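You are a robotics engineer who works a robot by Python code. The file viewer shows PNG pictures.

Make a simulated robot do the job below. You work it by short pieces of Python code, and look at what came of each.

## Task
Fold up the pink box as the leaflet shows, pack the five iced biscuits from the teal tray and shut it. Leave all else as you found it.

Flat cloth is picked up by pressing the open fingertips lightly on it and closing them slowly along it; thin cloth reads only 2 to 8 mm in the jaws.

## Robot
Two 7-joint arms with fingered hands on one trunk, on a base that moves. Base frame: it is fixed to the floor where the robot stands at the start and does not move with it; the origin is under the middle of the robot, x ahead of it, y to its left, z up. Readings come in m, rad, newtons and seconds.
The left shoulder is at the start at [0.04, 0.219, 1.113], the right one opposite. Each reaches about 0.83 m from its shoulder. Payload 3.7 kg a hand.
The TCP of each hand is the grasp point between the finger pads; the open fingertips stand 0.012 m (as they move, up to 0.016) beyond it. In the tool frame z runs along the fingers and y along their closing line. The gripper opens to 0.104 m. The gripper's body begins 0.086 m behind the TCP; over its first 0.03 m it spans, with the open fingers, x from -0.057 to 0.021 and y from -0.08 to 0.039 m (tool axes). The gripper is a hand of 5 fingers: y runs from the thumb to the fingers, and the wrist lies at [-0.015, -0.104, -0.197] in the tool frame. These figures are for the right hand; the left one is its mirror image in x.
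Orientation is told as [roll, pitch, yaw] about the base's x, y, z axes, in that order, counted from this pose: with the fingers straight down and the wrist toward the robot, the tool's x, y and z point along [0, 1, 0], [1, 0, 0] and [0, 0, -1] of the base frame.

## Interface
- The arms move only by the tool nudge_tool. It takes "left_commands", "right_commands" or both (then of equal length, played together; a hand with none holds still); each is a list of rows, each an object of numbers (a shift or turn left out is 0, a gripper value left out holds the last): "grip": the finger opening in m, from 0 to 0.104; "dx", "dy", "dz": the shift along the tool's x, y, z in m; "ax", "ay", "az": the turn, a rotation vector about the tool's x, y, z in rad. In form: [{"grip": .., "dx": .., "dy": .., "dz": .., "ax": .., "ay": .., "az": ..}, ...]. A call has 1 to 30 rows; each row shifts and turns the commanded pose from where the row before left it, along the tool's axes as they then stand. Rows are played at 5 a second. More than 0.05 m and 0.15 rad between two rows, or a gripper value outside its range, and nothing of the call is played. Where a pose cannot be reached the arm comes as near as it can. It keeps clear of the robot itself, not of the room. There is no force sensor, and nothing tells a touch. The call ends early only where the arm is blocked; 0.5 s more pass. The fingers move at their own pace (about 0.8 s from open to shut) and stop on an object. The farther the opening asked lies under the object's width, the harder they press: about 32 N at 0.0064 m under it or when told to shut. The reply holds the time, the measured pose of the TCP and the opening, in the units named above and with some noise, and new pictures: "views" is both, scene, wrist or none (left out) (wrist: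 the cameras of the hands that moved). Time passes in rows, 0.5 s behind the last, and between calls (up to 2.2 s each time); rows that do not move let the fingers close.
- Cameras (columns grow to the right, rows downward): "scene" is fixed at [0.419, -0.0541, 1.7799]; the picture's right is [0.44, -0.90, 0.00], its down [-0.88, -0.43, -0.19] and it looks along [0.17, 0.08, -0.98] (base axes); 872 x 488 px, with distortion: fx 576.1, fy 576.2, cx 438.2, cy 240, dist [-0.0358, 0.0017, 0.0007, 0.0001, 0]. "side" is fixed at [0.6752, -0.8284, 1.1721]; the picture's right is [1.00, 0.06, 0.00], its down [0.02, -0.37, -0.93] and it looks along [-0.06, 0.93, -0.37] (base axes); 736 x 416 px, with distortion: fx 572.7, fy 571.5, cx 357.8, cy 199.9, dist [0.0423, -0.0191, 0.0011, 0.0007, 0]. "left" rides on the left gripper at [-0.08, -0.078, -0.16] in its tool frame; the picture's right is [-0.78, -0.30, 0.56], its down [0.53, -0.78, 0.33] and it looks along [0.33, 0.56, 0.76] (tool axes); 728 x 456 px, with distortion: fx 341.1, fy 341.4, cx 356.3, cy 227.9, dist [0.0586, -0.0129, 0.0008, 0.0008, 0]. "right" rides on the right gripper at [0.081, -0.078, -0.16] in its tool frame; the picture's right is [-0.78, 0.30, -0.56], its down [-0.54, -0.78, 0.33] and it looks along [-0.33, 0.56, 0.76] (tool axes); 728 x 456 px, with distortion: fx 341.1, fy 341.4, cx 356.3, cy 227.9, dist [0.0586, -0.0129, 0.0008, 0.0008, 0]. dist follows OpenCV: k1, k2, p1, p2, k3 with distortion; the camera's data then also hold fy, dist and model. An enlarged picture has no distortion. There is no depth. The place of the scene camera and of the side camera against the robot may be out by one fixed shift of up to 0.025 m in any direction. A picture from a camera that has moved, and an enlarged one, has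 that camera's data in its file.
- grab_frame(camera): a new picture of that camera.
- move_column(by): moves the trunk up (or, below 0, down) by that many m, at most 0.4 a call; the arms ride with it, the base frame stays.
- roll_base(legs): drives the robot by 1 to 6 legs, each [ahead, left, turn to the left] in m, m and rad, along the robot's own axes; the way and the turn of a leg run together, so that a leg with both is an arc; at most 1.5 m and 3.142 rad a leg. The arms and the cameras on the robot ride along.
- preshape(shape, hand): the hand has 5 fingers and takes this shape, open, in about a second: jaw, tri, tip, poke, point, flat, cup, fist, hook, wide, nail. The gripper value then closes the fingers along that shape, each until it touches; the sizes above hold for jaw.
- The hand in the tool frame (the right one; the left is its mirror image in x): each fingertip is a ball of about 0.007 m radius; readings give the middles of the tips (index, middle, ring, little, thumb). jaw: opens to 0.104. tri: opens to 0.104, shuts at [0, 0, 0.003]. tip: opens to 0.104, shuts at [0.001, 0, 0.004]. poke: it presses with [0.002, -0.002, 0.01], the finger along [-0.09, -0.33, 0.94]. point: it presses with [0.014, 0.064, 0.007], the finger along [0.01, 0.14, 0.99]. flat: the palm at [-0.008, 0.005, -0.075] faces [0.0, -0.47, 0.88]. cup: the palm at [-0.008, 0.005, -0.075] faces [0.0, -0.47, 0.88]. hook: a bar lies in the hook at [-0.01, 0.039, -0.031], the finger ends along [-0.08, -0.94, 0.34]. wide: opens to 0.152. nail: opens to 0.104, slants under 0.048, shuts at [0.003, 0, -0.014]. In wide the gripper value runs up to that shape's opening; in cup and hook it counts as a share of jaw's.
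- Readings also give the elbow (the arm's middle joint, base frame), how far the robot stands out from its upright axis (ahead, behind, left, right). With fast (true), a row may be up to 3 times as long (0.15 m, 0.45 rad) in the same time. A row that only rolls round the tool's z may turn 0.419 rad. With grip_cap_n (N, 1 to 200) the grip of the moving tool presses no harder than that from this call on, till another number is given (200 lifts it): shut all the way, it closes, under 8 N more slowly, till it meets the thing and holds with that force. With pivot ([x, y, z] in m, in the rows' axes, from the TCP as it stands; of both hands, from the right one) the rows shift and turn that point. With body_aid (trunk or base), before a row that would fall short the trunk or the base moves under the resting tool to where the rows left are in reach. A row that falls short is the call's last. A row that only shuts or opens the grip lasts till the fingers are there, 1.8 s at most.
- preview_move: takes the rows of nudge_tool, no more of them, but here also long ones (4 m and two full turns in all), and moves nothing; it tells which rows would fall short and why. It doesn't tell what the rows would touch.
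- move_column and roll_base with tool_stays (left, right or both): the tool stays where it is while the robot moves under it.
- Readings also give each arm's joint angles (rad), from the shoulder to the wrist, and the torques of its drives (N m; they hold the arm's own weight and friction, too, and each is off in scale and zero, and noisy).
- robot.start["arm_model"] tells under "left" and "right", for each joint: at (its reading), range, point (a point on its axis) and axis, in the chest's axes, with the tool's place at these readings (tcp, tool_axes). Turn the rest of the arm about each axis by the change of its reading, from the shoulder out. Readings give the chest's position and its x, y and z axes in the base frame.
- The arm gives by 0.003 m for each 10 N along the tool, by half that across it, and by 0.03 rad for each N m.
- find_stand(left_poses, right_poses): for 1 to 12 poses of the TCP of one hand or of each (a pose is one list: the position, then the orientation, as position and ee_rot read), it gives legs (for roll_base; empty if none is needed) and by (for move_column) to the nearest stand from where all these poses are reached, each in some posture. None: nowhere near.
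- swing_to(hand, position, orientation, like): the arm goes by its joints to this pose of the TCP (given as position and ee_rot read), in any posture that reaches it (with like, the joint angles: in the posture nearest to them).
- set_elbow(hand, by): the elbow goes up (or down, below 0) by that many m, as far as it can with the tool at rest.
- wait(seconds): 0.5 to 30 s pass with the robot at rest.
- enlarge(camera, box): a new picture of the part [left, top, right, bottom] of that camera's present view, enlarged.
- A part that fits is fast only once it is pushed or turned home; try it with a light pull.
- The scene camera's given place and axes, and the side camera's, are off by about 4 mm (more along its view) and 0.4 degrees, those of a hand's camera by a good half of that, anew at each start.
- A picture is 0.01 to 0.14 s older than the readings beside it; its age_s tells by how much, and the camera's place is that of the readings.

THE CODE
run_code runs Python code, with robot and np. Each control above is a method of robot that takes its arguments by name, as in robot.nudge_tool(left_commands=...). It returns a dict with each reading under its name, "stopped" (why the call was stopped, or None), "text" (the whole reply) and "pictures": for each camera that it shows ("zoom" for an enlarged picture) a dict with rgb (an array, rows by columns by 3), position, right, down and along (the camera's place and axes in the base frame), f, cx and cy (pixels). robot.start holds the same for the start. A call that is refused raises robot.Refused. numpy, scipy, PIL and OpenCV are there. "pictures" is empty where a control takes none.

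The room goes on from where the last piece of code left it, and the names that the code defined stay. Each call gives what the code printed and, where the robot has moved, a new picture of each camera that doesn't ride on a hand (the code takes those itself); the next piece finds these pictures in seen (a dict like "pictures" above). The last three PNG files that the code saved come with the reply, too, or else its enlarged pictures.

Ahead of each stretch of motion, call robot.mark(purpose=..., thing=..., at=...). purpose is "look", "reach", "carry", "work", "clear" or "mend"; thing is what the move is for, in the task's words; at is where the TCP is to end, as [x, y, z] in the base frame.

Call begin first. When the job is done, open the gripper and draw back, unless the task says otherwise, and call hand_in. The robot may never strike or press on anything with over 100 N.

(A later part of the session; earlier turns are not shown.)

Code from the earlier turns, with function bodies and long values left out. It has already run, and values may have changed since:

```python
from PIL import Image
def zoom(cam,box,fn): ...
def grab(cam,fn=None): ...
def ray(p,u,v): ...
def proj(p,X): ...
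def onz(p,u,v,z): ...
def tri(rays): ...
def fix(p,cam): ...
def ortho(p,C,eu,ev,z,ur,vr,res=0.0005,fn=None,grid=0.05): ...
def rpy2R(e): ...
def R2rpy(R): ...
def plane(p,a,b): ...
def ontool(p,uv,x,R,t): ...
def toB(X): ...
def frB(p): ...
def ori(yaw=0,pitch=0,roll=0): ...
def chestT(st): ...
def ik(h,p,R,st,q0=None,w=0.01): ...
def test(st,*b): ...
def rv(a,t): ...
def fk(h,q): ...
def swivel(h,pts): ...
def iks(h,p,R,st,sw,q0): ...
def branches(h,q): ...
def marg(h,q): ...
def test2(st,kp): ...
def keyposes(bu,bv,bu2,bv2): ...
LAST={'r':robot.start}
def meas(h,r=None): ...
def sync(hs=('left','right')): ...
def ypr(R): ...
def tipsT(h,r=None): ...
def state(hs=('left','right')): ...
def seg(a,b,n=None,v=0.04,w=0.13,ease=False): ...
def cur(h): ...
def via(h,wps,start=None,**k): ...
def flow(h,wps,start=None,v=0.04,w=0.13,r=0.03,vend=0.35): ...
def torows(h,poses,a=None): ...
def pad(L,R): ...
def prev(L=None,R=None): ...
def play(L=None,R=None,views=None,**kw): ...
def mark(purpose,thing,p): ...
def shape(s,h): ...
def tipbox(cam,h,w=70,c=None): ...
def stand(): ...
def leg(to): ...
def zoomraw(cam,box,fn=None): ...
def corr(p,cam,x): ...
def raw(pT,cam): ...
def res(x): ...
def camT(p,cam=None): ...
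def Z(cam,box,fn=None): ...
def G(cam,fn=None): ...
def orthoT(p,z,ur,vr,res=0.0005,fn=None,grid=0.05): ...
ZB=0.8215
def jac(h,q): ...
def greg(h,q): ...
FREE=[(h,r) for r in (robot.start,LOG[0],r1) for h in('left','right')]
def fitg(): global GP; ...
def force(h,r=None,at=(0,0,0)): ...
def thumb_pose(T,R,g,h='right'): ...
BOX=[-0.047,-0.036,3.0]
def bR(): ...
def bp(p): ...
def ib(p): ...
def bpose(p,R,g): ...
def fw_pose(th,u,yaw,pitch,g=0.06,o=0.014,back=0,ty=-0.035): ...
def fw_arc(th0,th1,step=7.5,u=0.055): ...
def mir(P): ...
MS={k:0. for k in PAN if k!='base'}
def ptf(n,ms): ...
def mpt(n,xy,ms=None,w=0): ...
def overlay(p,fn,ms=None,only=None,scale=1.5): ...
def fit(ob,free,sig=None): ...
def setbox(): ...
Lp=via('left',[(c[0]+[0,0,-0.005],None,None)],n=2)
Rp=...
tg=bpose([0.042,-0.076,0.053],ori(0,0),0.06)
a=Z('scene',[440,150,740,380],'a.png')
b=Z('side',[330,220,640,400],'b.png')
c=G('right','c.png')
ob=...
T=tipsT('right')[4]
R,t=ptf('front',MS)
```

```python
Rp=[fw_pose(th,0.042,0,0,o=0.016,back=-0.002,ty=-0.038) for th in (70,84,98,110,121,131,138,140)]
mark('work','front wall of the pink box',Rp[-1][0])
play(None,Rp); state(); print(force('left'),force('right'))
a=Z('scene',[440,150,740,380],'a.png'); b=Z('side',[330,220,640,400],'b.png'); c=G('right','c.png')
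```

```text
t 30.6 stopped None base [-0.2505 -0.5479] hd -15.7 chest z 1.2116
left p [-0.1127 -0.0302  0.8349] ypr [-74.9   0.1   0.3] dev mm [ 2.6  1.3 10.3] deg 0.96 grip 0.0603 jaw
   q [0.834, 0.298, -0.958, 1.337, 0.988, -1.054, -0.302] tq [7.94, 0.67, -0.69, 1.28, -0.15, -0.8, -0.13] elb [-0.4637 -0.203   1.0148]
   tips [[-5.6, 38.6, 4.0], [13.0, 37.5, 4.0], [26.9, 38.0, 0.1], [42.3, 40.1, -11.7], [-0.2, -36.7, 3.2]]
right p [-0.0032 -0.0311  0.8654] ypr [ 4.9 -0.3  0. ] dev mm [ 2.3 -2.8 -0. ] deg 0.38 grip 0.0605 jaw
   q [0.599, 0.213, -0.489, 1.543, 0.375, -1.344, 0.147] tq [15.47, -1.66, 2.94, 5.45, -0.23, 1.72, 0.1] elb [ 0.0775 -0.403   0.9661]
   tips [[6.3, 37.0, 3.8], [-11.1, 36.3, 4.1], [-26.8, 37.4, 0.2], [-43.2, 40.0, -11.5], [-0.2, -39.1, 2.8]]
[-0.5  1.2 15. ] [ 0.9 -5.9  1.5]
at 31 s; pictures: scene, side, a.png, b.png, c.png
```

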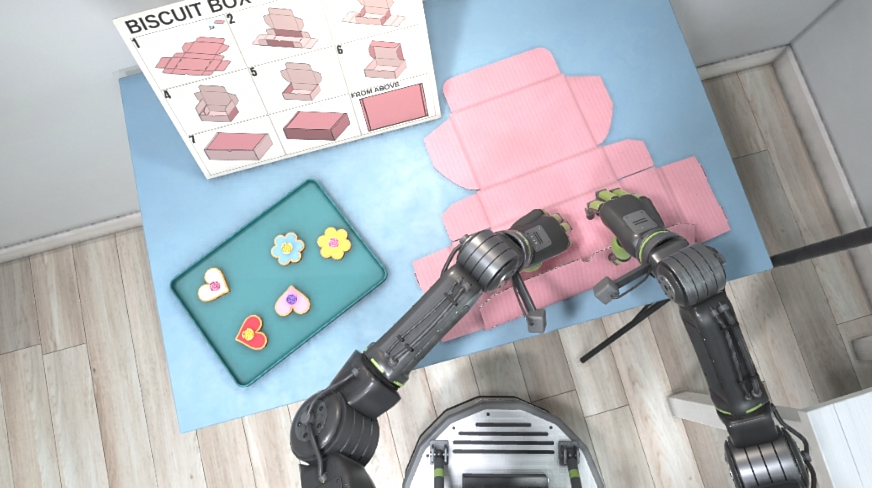

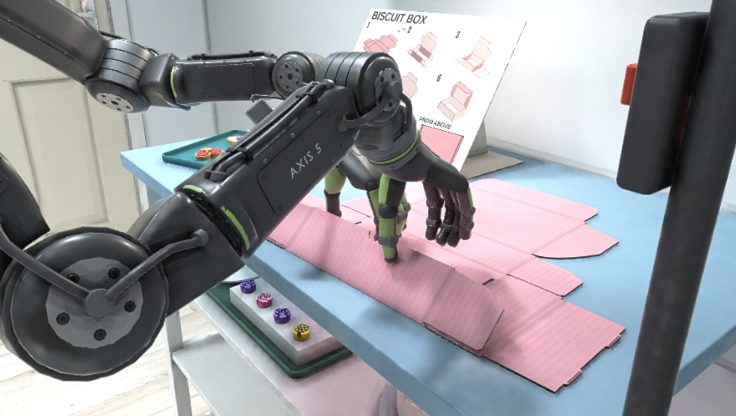

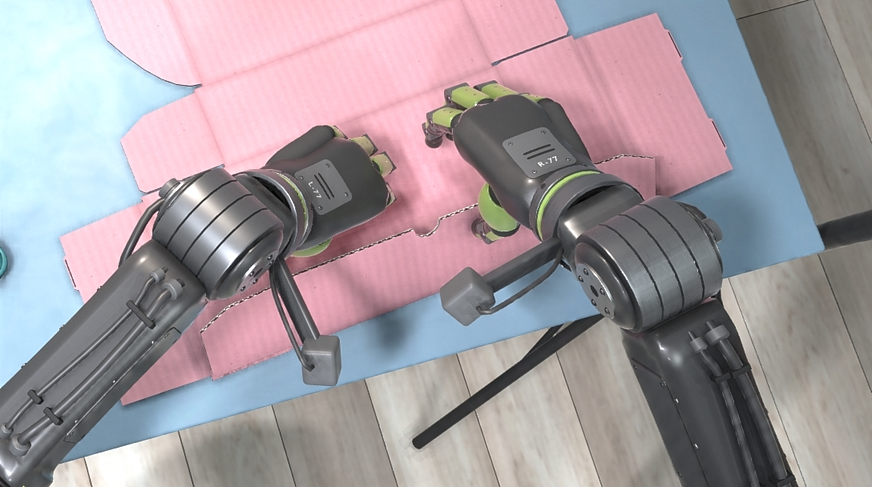

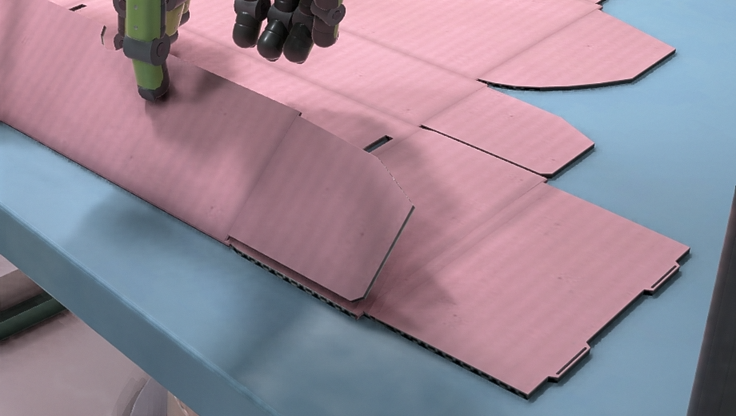

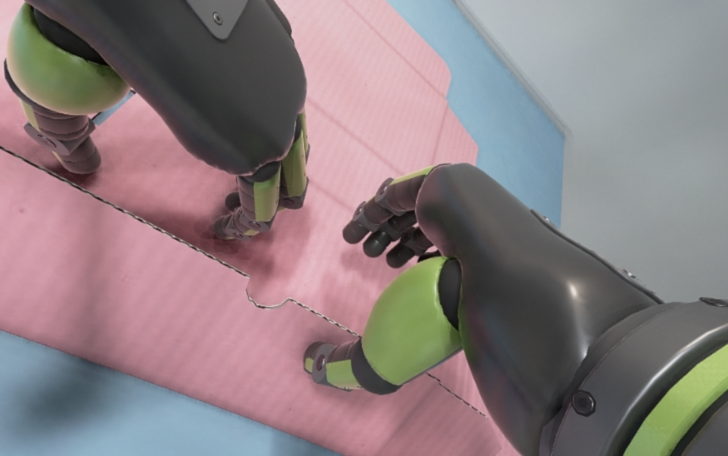

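```python
ob=[(a,(656,158),'earFR',(189,-127),0),(a,(732,171),'innerR',(263,-70.5),1.5),(a,(656,14),'innerR',(263,70.5),1.5),(a,(60,236),'innerL',(-263,70.5),1.5),(a,(122,404),'innerL',(-263,-70.5),1.5),(a,(201,332),'earFL',(-189,-127),0),
(b,(525,394),'innerR',(263,-70.5),1.5),(b,(689,248),'innerR',(263,70.5),1.5),(b,(414,208),'earFR',(189,-127),0)]
MS['front']=135; fit(ob,['u','v','yaw','front']); setbox()
Rp=[fw_pose(th,0.042,0,0,o=0.016,back=0.002,ty=-0.038) for th in (128,110,90)]+[bpose([0.042,-0.076,0.054],ori(0,0),0.06)]
mark('reach','front wall of the pink box',Rp[-1][0])
play(None,Rp); state(['right']); print(force('right'))
a=Z('scene',[440,150,740,380],'a.png'); b=Z('side',[330,220,640,400],'b.png')
```

```text
{'u': -47.3, 'v': -28.6, 'yaw': 5.5, 'front': 132.6} res mm [1.5 1.6 1.5 1.2 0.9 0.9 0.9 1.1 1. ]
t 32.0 stopped None base [-0.2505 -0.5478] hd -15.6 chest z 1.2119
right p [ 0.0036 -0.1015  0.8746] ypr [5.4 0.3 0.2] dev mm [ 1.9 -1.2 -0.9] deg 0.37 grip 0.0586 jaw
   q [0.417, 0.325, -0.429, 1.874, 0.4, -1.447, 0.182] tq [12.18, 0.93, 3.02, 5.4, -0.04, 0.61, 0.02] elb [ 0.0957 -0.458   0.9428]
   tips [[6.3, 37.0, 3.8], [-11.1, 36.3, 4.1], [-26.8, 37.4, 0.2], [-43.2, 40.0, -11.5], [0.0, -36.2, 3.3]]
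[-0.   1.2 -1. ]
at 32 s; pictures: scene, side, a.png, b.png
```

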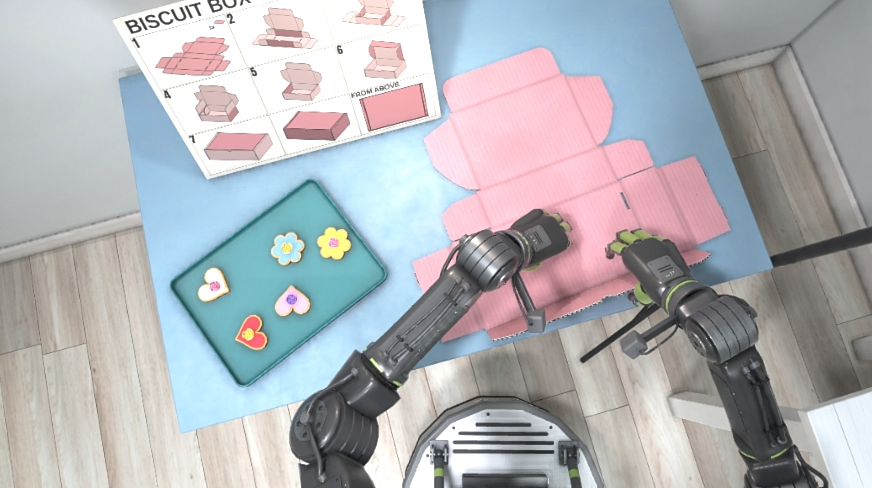

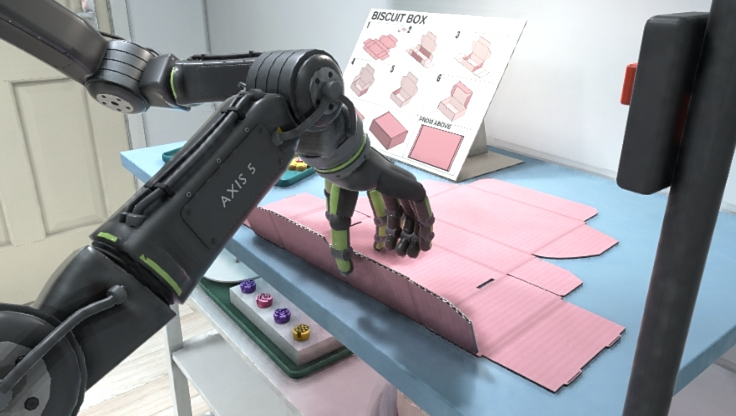

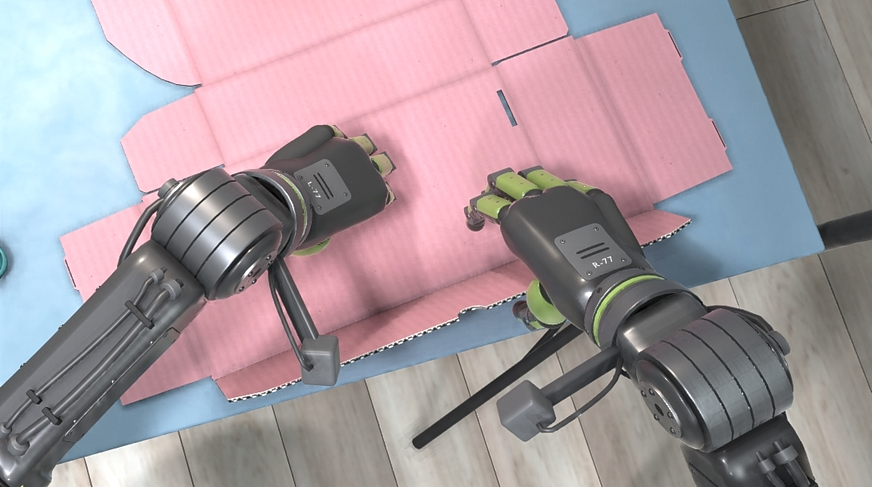

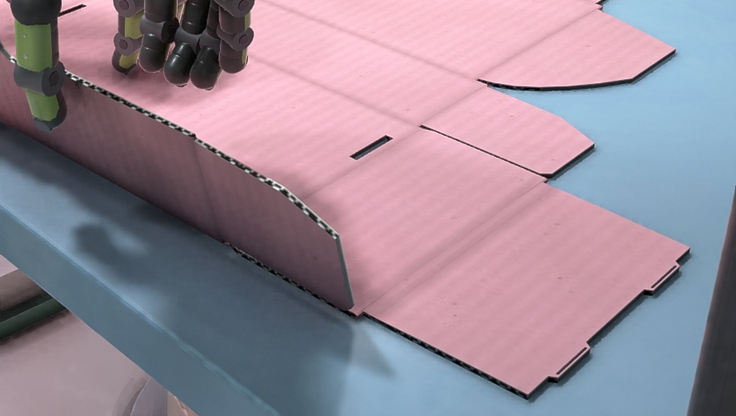

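```python
ob=[(a,(690,220),'earFR',(189,-127),0),(a,(229,400),'earFL',(-189,-127),0),(b,(337,236),'earFR',(189,-127),0)]
MS['front']=75; fit(ob,['front'])
T=tipsT('right')[4]; R,t=ptf('front',MS); print('thumb in wall axes',R.T@(T-t))
Z('right',[270,290,400,400],'a.png'); Z('side',[300,220,400,290],'b.png'); G('left','c.png');
```

```text
{'front': 68.1} res mm [0.8 1.3 0.3]
thumb in wall axes [ 0.0437 -0.1347 -0.0169]
at 32 s; pictures: a.png, b.png, c.png
```

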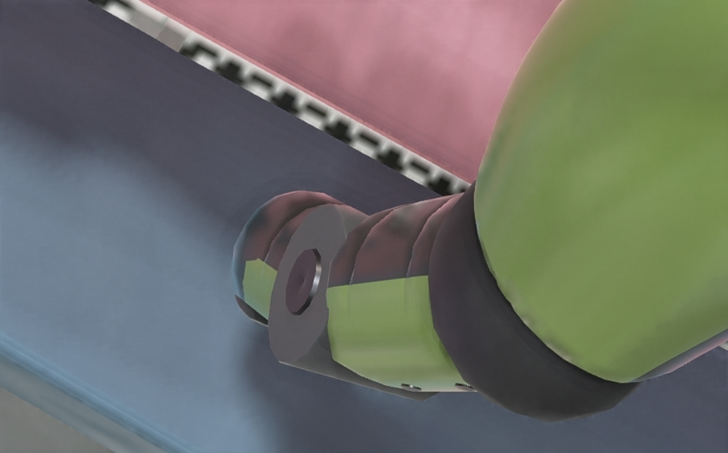

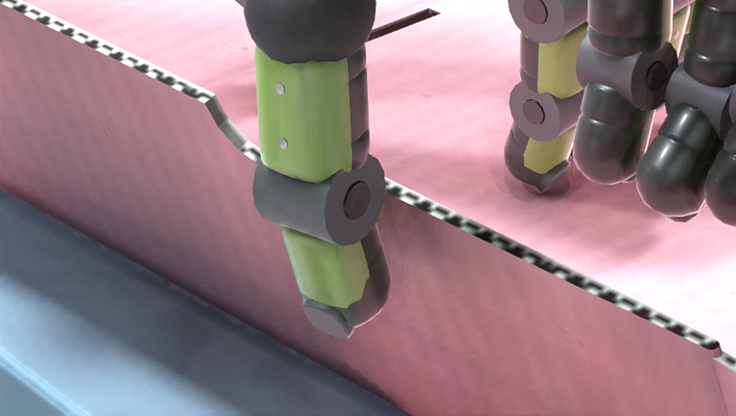

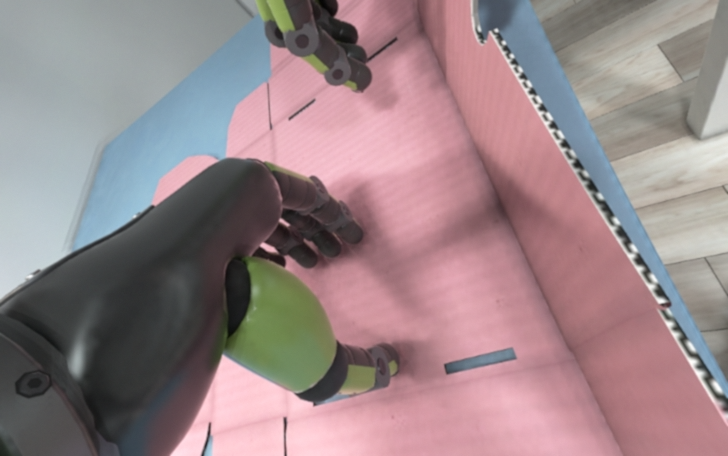

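```python
FREE.append(('right',LAST['r'])); fitg()
ths=(74,90,106,120,131,140,148,155,161,166,169,170)
Rp=[fw_pose(th,0.042,0,0,o=0.016,back=-0.002,ty=-0.038) for th in ths]
c=cur('left')
Lp=[c]*5+flow('left',[(c[0]+[0,0.0,0.014],None,None),(c[0]+[-0.005,0.02,0.06],None,None),(np.array([-0.2,0.02,0.95]),ori(-85,5),0.09)],v=0.04,r=0.01)
print(len(Lp))
mark('work','front wall of the pink box',Rp[-1][0])
play(Lp,Rp); state(); print(force('left'),force('right'))
a=Z('scene',[440,150,740,380],'a.png'); b=Z('side',[330,220,640,400],'b.png'); c=G('right','c.png')
```

```text
11
t 35.7 stopped None base [-0.2505 -0.5479] hd -15.6 chest z 1.2117
left p [-0.1984  0.02    0.9502] ypr [-85.    4.8   0.1] dev mm [1.6 0.  0.2] deg 0.20 grip 0.0897 jaw
   q [0.965, 0.497, -0.77, 1.382, 1.363, -1.283, -0.642] tq [16.13, 1.67, 4.15, 3.91, 0.48, 0.75, 0.01] elb [-0.5213 -0.1816  1.061 ]
   tips [[-5.0, 52.3, 4.0], [11.8, 51.7, 4.0], [27.0, 51.7, -0.2], [43.2, 49.7, -15.2], [-0.5, -53.5, 2.8]]
right p [-0.0046 -0.0117  0.8398] ypr [5.3 0.  0.3] dev mm [ 2.2 -0.  -2.3] deg 0.37 grip 0.0595 jaw
   q [0.627, 0.216, -0.545, 1.428, 0.401, -1.23, 0.15] tq [14.46, -0.32, 3.05, 5.99, -0.12, 0.75, 0.05] elb [ 0.0785 -0.394   0.9677]
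   tips [[6.3, 37.0, 3.8], [-11.1, 36.3, 4.1], [-26.8, 37.4, 0.2], [-43.2, 40.0, -11.5], [-0.8, -38.2, 3.5]]
[-1.1 -0.2  1.1] [ 0.  -0.2 -0.2]
at 36 s; pictures: scene, side, a.png, b.png, c.png
```

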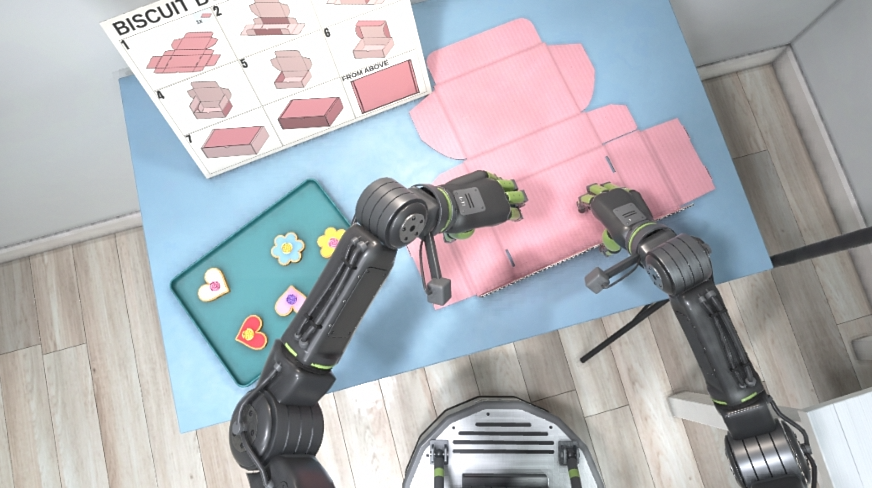

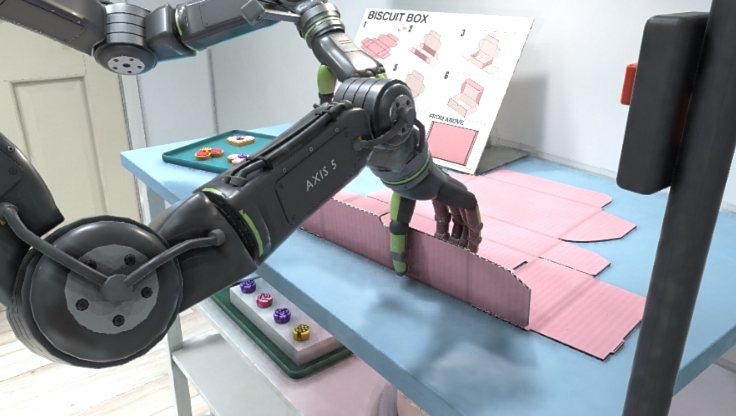

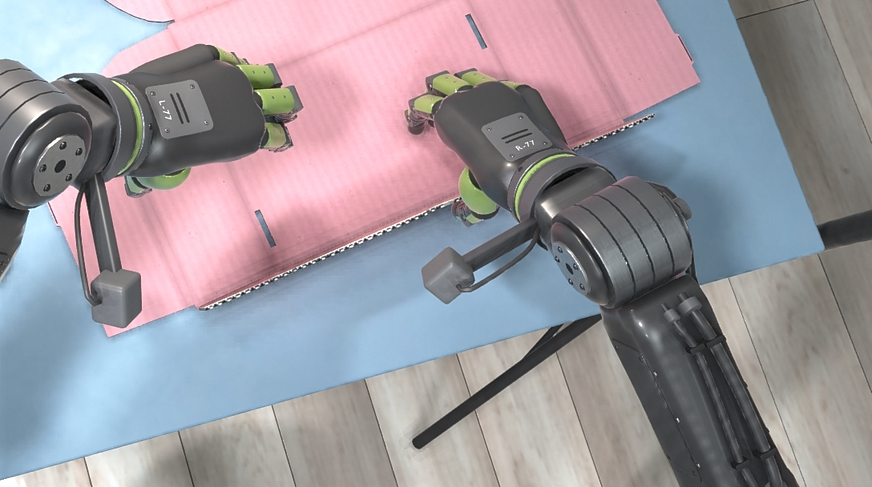

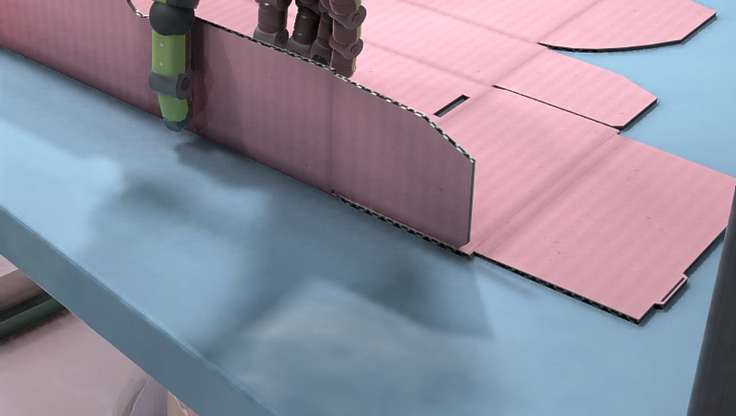

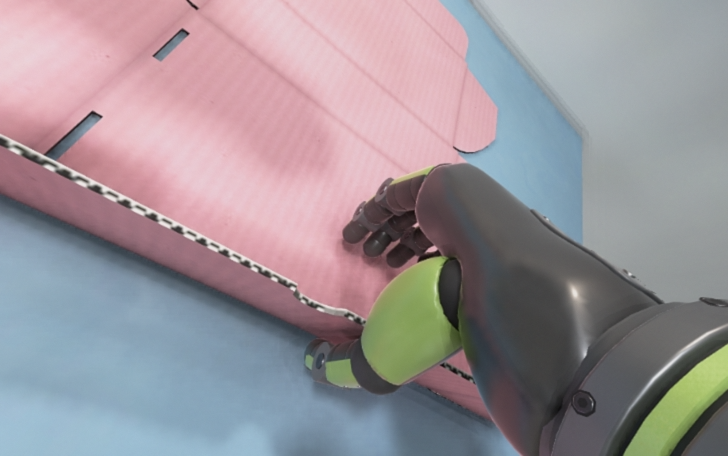

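```python
ob=[(a,(655,116),'earFR',(189,-127),0),(a,(699,83),'innerR',(263,-70.5),1.5),(a,(107,336),'innerL',(-263,-70.5),1.5),(a,(202,309),'earFL',(-189,-127),0),(a,(476.5,31),'base',(114,40.5),1.5),(a,(265,228),'base',(-114,-40.5),1.5),
(b,(639,320),'innerR',(263,-70.5),1.5),(b,(473,160),'earFR',(189,-127),0),(b,(452,105),'base',(114,40.5),1.5),(c,(171,44.5),'base',(-114,40.5),1.5)]
MS.update(front=85,v=35); fit(ob,['u','v','yaw','front']); setbox()
T=tipsT('right')[4]; R,t=ptf('front',MS); print('thumb in wall axes',R.T@(T-t))
print('hand',ib(meas('right')[0]))
s=G('scene'); s0=camT(robot.start['pictures']['scene'],'scene')
i0=orthoT(s0,ZB,(-0.75,0.0),(0.15,0.5),0.0008,None,0); i1=orthoT(s,ZB,(-0.75,0.0),(0.15,0.5),0.0008,None,0)
Image.fromarray(np.vstack([i0,i1])).save('a.png')
Z('right',[270,270,420,400],'b.png'); Z('side',[400,120,560,220],'c.png');
```

```text
{'u': -48.9, 'v': 35.7, 'yaw': 7.9, 'front': 82.0} res mm [0.8 1.6 0.6 1.6 0.2 0.7 0.3 0.5 0.5 0.9]
thumb in wall axes [ 0.0365 -0.0913 -0.0132]
hand [ 0.0374 -0.053   0.0183]
at 36 s; pictures: a.png, b.png, c.png
```

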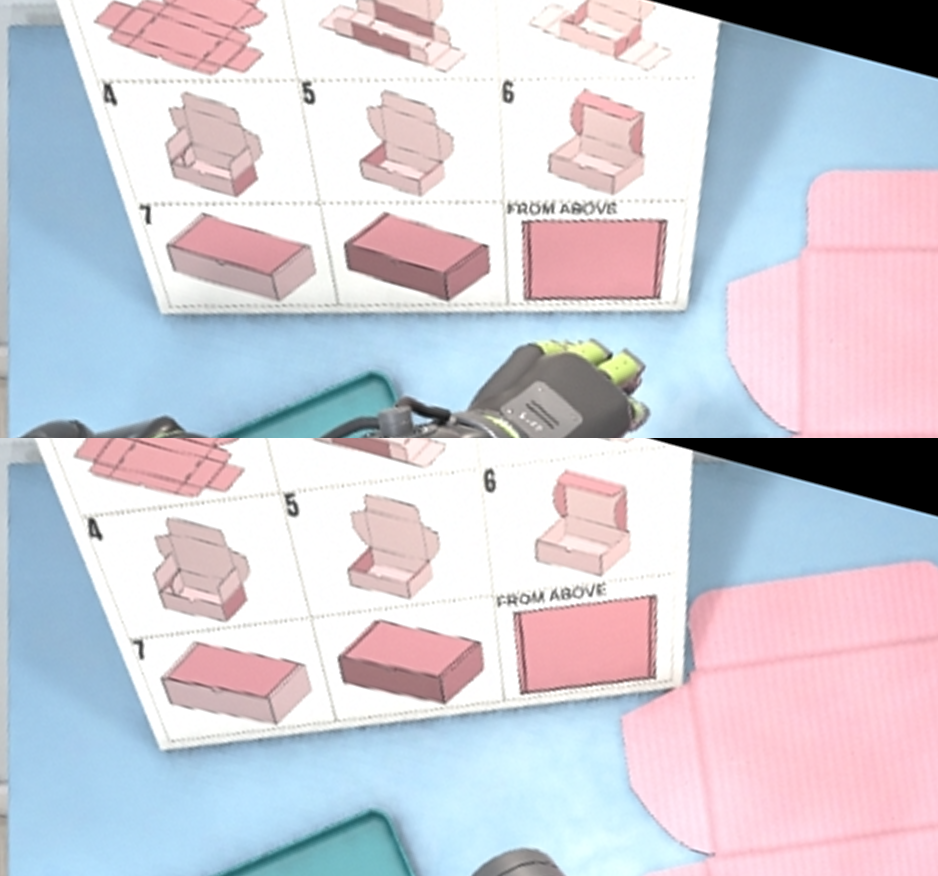

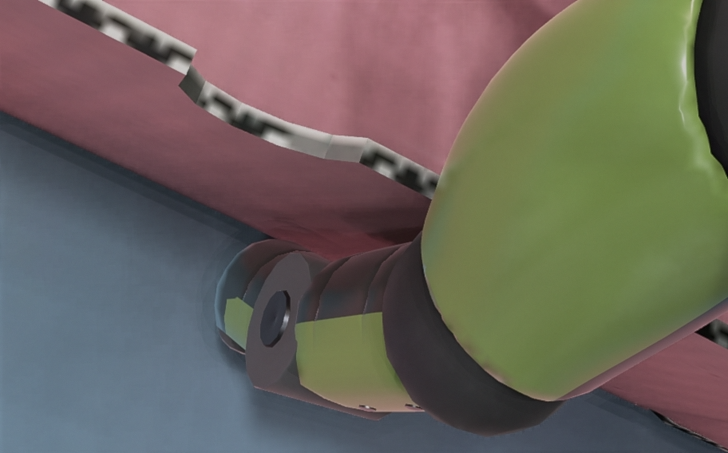

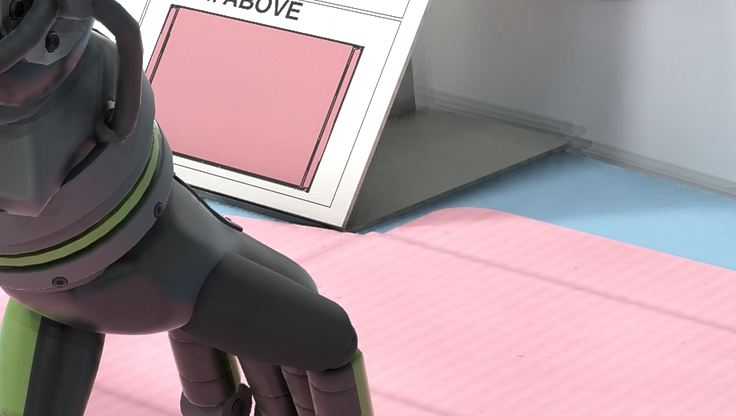

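```python
FREE.append(('left',LAST['r'])); fitg()
hold=bpose([-0.065,0.036,0.8215-ZB],ori(-80,-1.0),0.075)
mark('mend','front wall of the pink box',hold[0])
top=(hold[0]+[0,0,0.0143],hold[1],hold[2])
Lp=flow('left',[(top[0]+[-0.01,0,0.04],top[1],top[2]),(top[0]+[0,0,0.003],None,None)],r=0.02)
Lp+=via('left',[hold],start=Lp[-1],n=3)
r0=fw_pose(72,0.05,0,0,o=0.016,back=0.002,ty=-0.038)
Rp=seg(cur('right'),r0,n=len(Lp)-2,ease=True)
ths=(84,98,112,124,134,143,151,158,163,167,169)
Rp2=[fw_pose(th,0.05,0,0,o=0.016,back=-0.002,ty=-0.038) for th in ths]
L2,R2=pad(Lp,Rp); prev(L2+[L2[-1]]*len(Rp2),R2+Rp2)
play(Lp,Rp); state(); print(force('left'),force('right'))
print(ib(tipsT('left')))
a=Z('scene',[400,60,740,330]); MS['front']=70; overlay(a,'a.png')
```

```text
every row is in reach
left fingertips at the last pose, as now bent (base frame): [[0.725, -0.101, 0.817], [0.734, -0.086, 0.817], [0.742, -0.072, 0.821], [0.749, -0.058, 0.836], [0.638, -0.041, 0.82]]
right fingertips at the last pose, as now bent (base frame): [[0.775, -0.13, 0.837], [0.787, -0.141, 0.837], [0.8, -0.151, 0.841], [0.814, -0.16, 0.853], [0.73, -0.191, 0.838]]
t 38.0 stopped None base [-0.2506 -0.548 ] hd -15.6 chest z 1.213
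left p [-0.1127  0.0636  0.8338] ypr [-72.4   1.    0.2] dev mm [ 5.5  1.2 12.3] deg 1.99 grip 0.0734 jaw
   q [0.997, 0.134, -0.867, 0.796, 1.136, -0.983, -0.648] tq [7.66, 0.88, -2.06, -0.4, -1.39, -0.22, -0.1] elb [-0.4048 -0.1813  1.052 ]
   tips [[-6.1, 43.9, 3.7], [10.8, 41.6, 3.0], [27.4, 46.0, 0.1], [43.7, 46.7, -13.9], [0.2, -46.4, 3.4]]
right p [ 0.0124 -0.0285  0.8741] ypr [8.  0.  0.2] dev mm [ 2.1 -1.4 -1.1] deg 0.24 grip 0.0615 jaw
   q [0.639, 0.279, -0.511, 1.527, 0.489, -1.316, 0.099] tq [14.61, -0.07, 3.52, 5.89, -0.06, 0.7, 0.03] elb [ 0.0957 -0.3996  0.9768]
   tips [[6.3, 37.0, 3.8], [-11.1, 36.3, 4.1], [-26.8, 37.4, 0.2], [-43.2, 40.0, -11.5], [-0.8, -38.2, 3.5]]
[-2.1 -3.4 21.1] [-0.   0.5 -1.1]
[[-0.0151  0.0379  0.0093]
 [-0.0202  0.0541  0.01  ]
 [-0.0187  0.0712  0.0131]
 [-0.021   0.0873  0.0271]
 [-0.1051  0.0287  0.0081]]
at 38 s; pictures: scene, side, a.png
```

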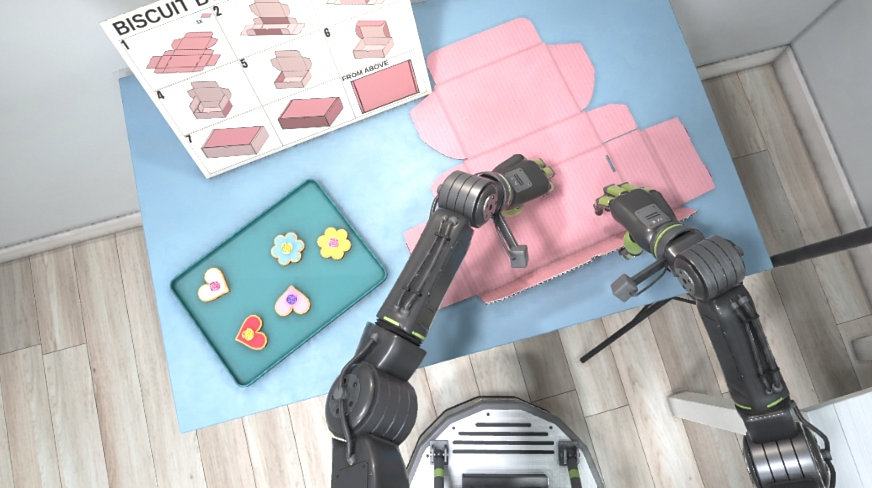

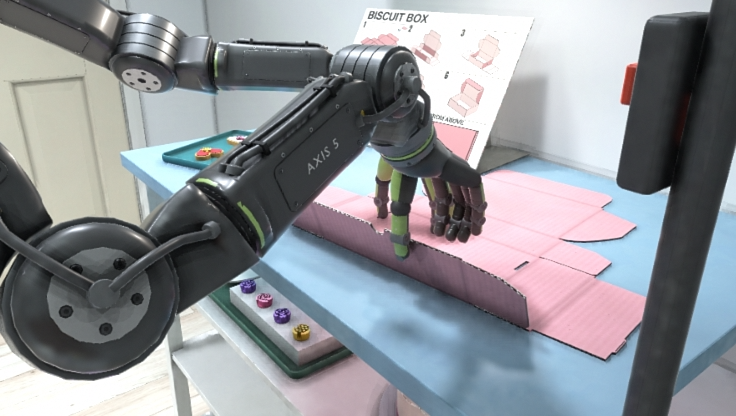

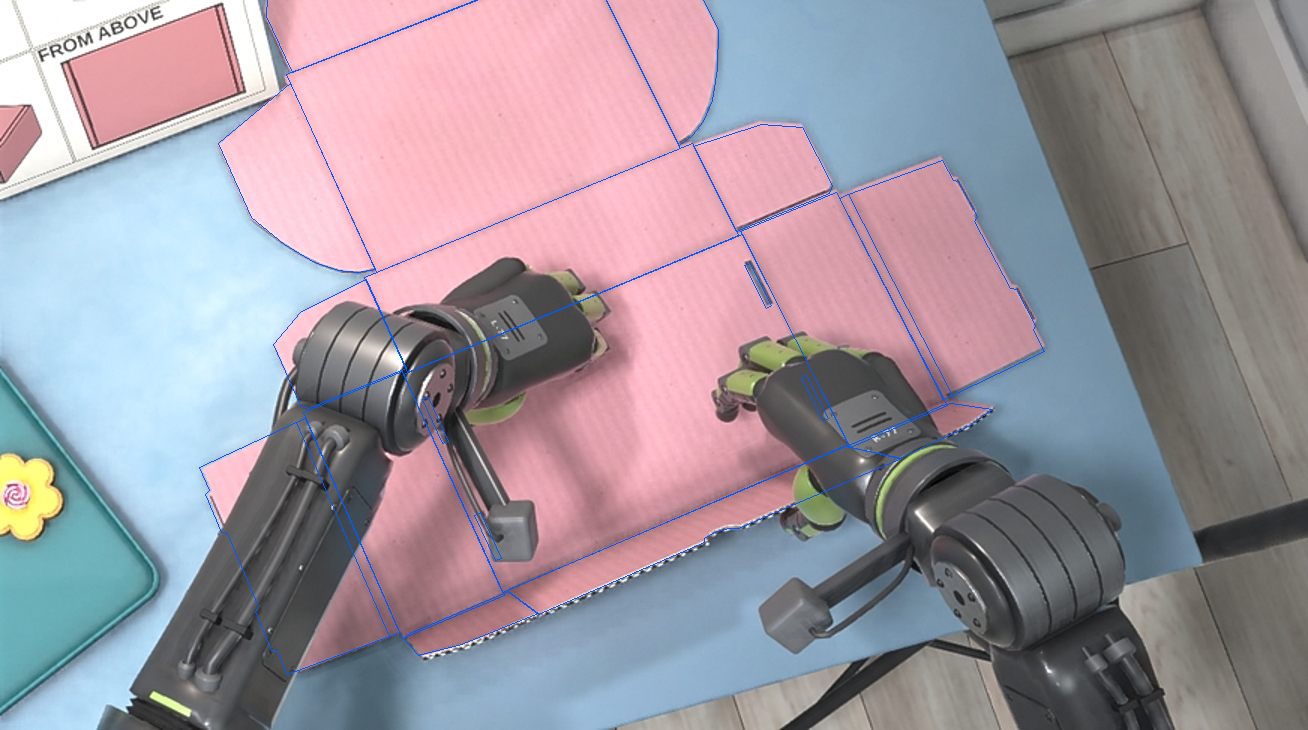

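```python
mark('work','front wall of the pink box',Rp2[-1][0])
play(None,Rp2); state(); print(force('left'),force('right'))
a=Z('scene',[440,100,740,330],'a.png'); b=Z('side',[380,200,660,380],'b.png')
```

```text
t 40.7 stopped None base [-0.2504 -0.548 ] hd -15.7 chest z 1.2126
left p [-0.1138  0.063   0.8332] ypr [-72.    0.7   0.7] dev mm [ 4.4  0.5 11.7] deg 1.90 grip 0.0743 jaw
   q [0.998, 0.131, -0.869, 0.782, 1.133, -0.976, -0.651] tq [8.3, -1.34, -1.77, 1.24, -0.38, -1.18, -0.02] elb [-0.404  -0.1808  1.053 ]
   tips [[-5.3, 45.1, 3.3], [12.0, 45.7, 3.0], [27.1, 41.6, -0.2], [43.0, 43.6, -13.0], [1.2, -42.6, 2.7]]
right p [0.001  0.0513 0.8556] ypr [ 8.  -1.4  0.1] dev mm [ 2.  -3.8 12.6] deg 1.44 grip 0.0658 jaw
   q [0.883, 0.124, -0.607, 0.998, 0.529, -1.107, 0.016] tq [9.14, -1.93, 0.18, 0.05, -0.58, 2.6, -0.01] elb [ 0.0662 -0.3322  1.0245]
   tips [[6.3, 37.0, 3.8], [-11.1, 36.3, 4.1], [-26.8, 37.4, 0.2], [-43.2, 40.0, -11.5], [-1.0, -46.4, 2.3]]
[-0.4  3.  16. ] [  2.1 -22.3  25.5]
at 41 s; pictures: scene, side, a.png, b.png
```

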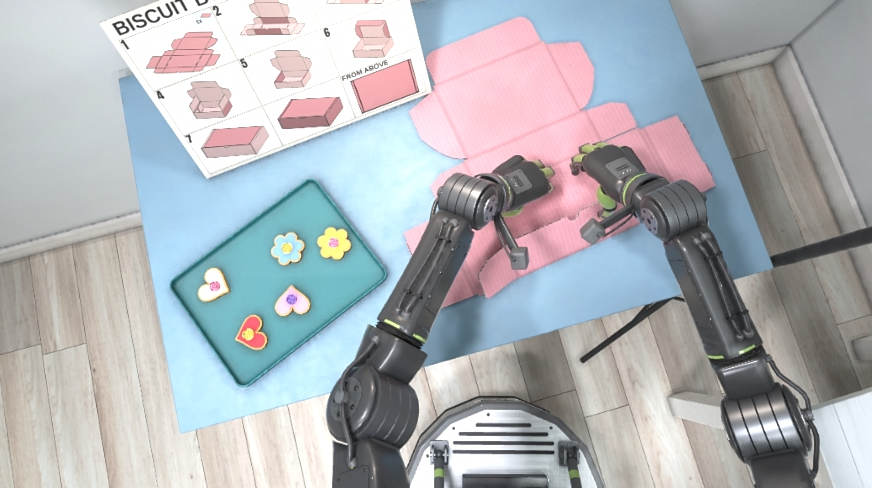

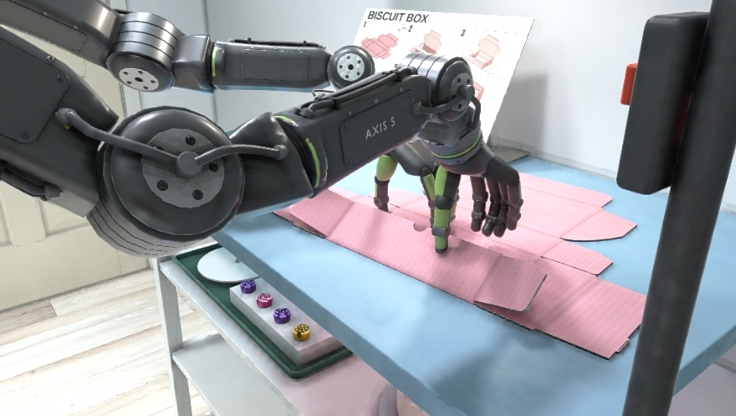

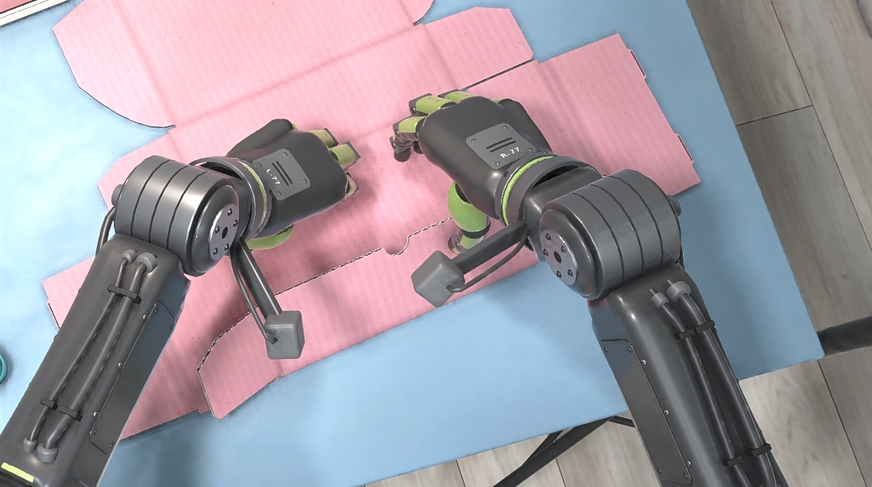

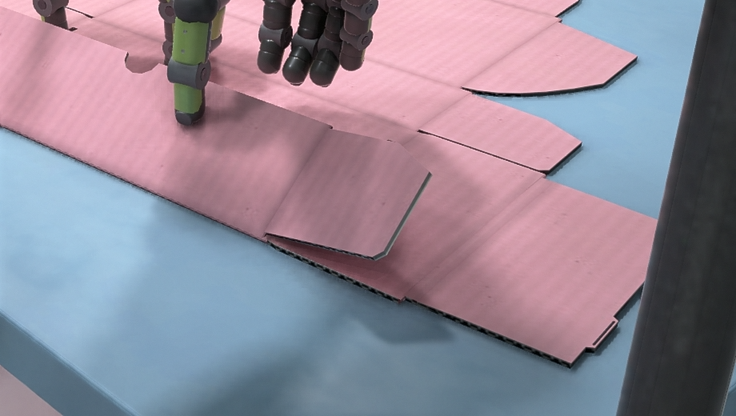

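```python
ob=[(a,(700,181),'innerR',(263,-70.5),1.5),(a,(617,33),'innerR',(263,70.5),1.5),(a,(42,281),'innerL',(-263,70.5),1.5),(a,(197,371),'earFL',(-189,-127),0),
(b,(569,362),'innerR',(263,-70.5),1.5),(b,(430,173),'earFR',(189,-127),0),(b,(331,126),'front',(117.5,-145),-1.5),(a,(408,238),'front',(11,-145),-1.5),(a,(384,247),'front',(-11,-145),-1.5),(b,(377,258),'earFR',(185,-79),0)]
MS.update(front=148); fit(ob,['u','v','yaw','front','earFR','earFL']); setbox()
T=tipsT('right')[4]; R,t=ptf('front',MS); print('thumb in wall axes',R.T@(T-t))
overlay(Z('side',[450,250,570,320]),'a.png'); overlay(Z('left',[380,150,728,456]),'b.png')
```

```text
{'u': -47.0, 'v': 37.8, 'yaw': 8.7, 'front': 144.9, 'earFR': -21.4, 'earFL': -22.6} res mm [0.6 1.  1.8 0.3 1.1 0.7 0.8 1.  1.2 1.6]
thumb in wall axes [ 0.0498 -0.1233 -0.0053]
at 41 s; pictures: a.png, b.png
```

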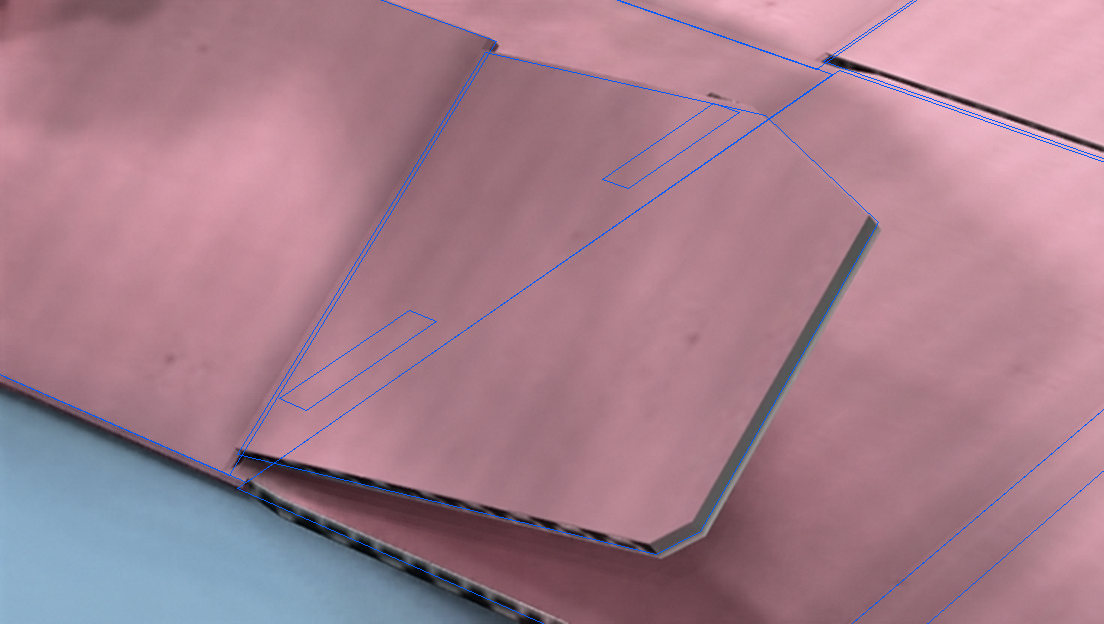

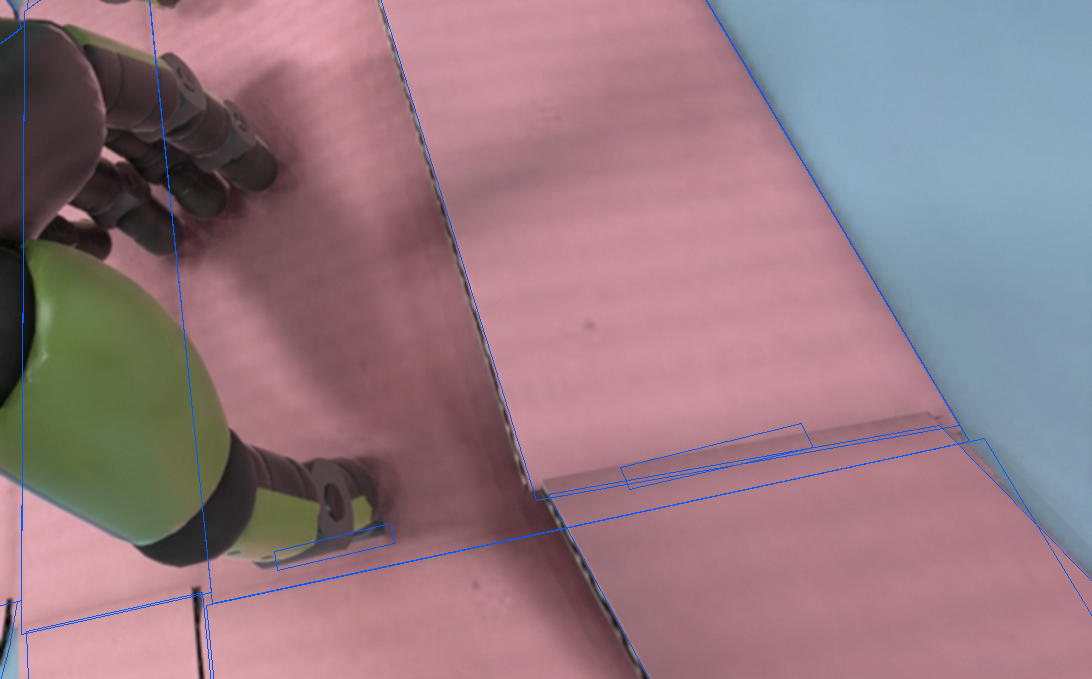

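```python
p=fw_pose(146,0.05,0,0,o=0.018,back=-0.003,ty=-0.039)
play(None,seg(cur('right'),p,n=2)); print(force('right'),LAST['r']['right_joint torques'])
def wallangle(): pass
LAST['r']=robot.wait(seconds=8); print(force('right'),LAST['r']['right_joint torques'])
b0=Z('side',[380,200,660,380],'a.png')
Rp=[fw_pose(th,0.05,0,0,o=0.018,back=0.002,ty=-0.038) for th in (135,115,95)]+[bpose([0.045,-0.078,0.05],ori(0,0),0.06)]
mark('reach','front wall of the pink box',Rp[-1][0])
play(None,Rp); state(['right']); print(force('right'))
a=Z('scene',[440,100,740,330],'b.png'); b=Z('side',[380,200,660,380],'c.png')
```

```text
[  3.5 -11.3   5.1] [16.5, -3.07, 2.92, 6.05, 0.24, 2.51, 0.23]
[ 0.7 -2.4  4.1] [15.52, -0.93, 2.33, 4.55, 0.02, 0.76, 0.03]
t 51.0 stopped None base [-0.2505 -0.5479] hd -15.6 chest z 1.2132
right p [ 0.011  -0.0333  0.8692] ypr [ 8.4 -0.1  0. ] dev mm [ 1.7 -0.8 -2.3] deg 0.32 grip 0.0603 jaw
   q [0.642, 0.328, -0.565, 1.546, 0.525, -1.288, 0.136] tq [14.82, 0.33, 3.84, 5.37, 0.01, 0.6, 0.01] elb [ 0.1075 -0.4068  0.9821]
   tips [[6.3, 37.0, 3.8], [-11.1, 36.3, 4.1], [-26.8, 37.4, 0.2], [-43.2, 40.0, -11.5], [-0.4, -36.6, 2.6]]
[ 0.1  1.  -0.9]
at 51 s; pictures: scene, side, a.png, b.png, c.png
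```

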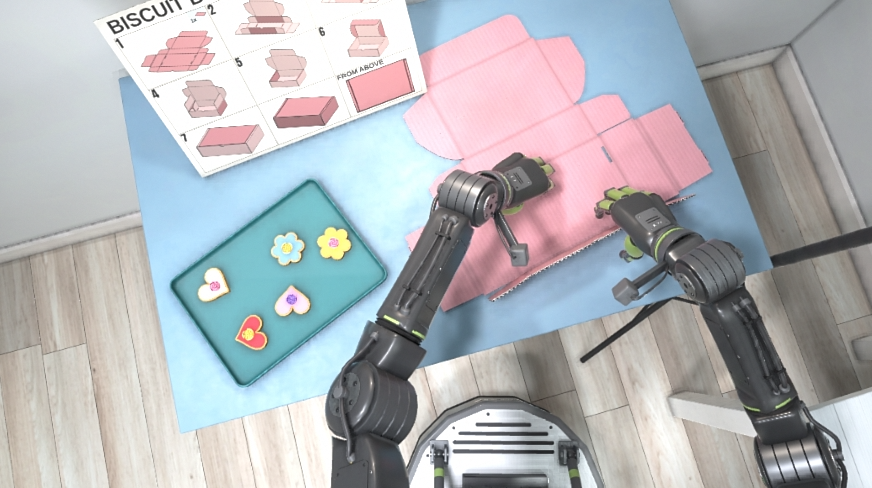

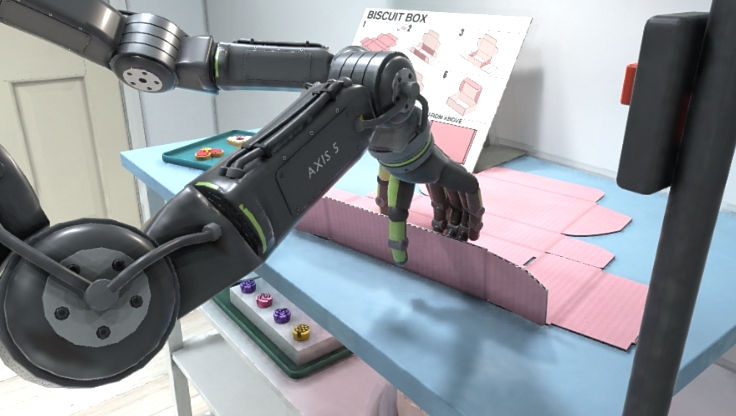

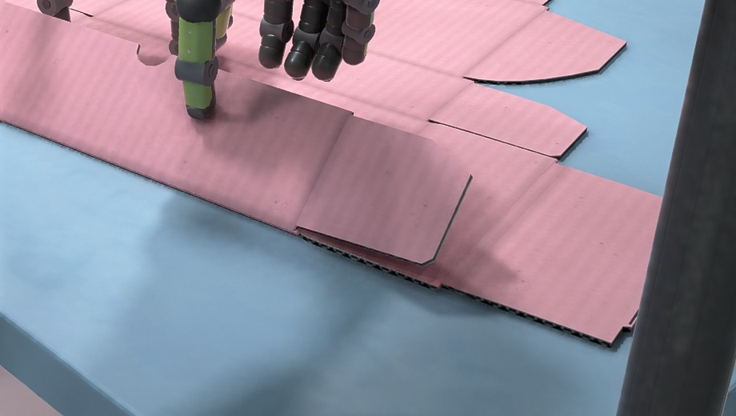

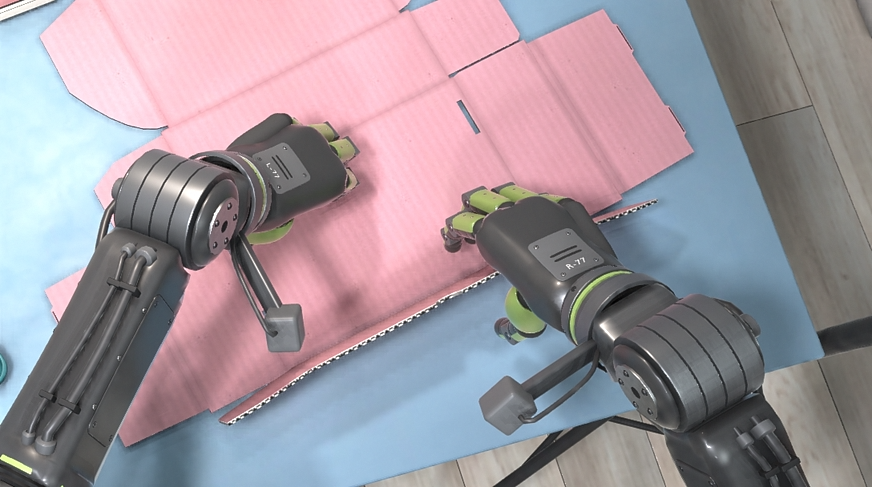

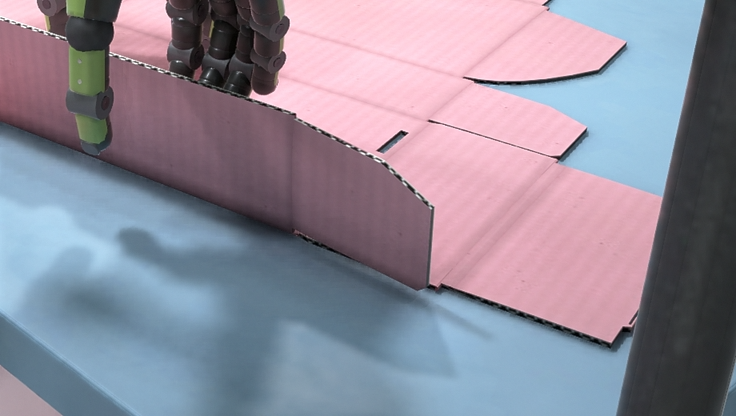

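```python
ob=[(a,(693,151),'innerR',(263,-70.5),1.5),(a,(603,9),'innerR',(263,70.5),1.5),(a,(45,290),'innerL',(-263,70.5),1.5),(a,(127,445),'innerL',(-263,-70.5),1.5),(a,(227,423),'earFL',(-189,-127),0),(a,(657,201),'earFR',(189,-127),0),(a,(468.5,116.5),'base',(114,40.5),1.5),
(b,(611,342),'innerR',(263,-70.5),1.5),(b,(431,207),'earFR',(189,-127),0),(b,(294,114),'front',(117.5,-145),0),(b,(423,290),'earFR',(185,-79),0)]
MS.update(front=80,earFR=-5,earFL=-5); fit(ob,['u','v','yaw','front','earFR','earFL']); setbox()
ms0=dict(MS)
fit([(b0,(471,176),'earFR',(189,-127),0),(b0,(353,112),'front',(117.5,-145),-1.5),(b0,(426,264),'earFR',(185,-79),0)],['front','earFR']); MS.update(ms0)
s=G('scene'); i1=orthoT(s,ZB,(-0.75,0.0),(0.15,0.5),0.0008,None,0)
Image.fromarray(np.vstack([i0,i1])).save('a.png'); overlay(a,'b.png')
```

```text
{'u': -44.6, 'v': 47.1, 'yaw': 12.1, 'front': 79.5, 'earFR': -6.9, 'earFL': -5.7} res mm [0.9 0.8 1.1 2.5 0.1 0.5 0.4 1.2 1.2 0.6 1.3]
{'front': 140.2, 'earFR': -11.9} res mm [1.1 0.6 1.4]
at 51 s; pictures: a.png, b.png
```

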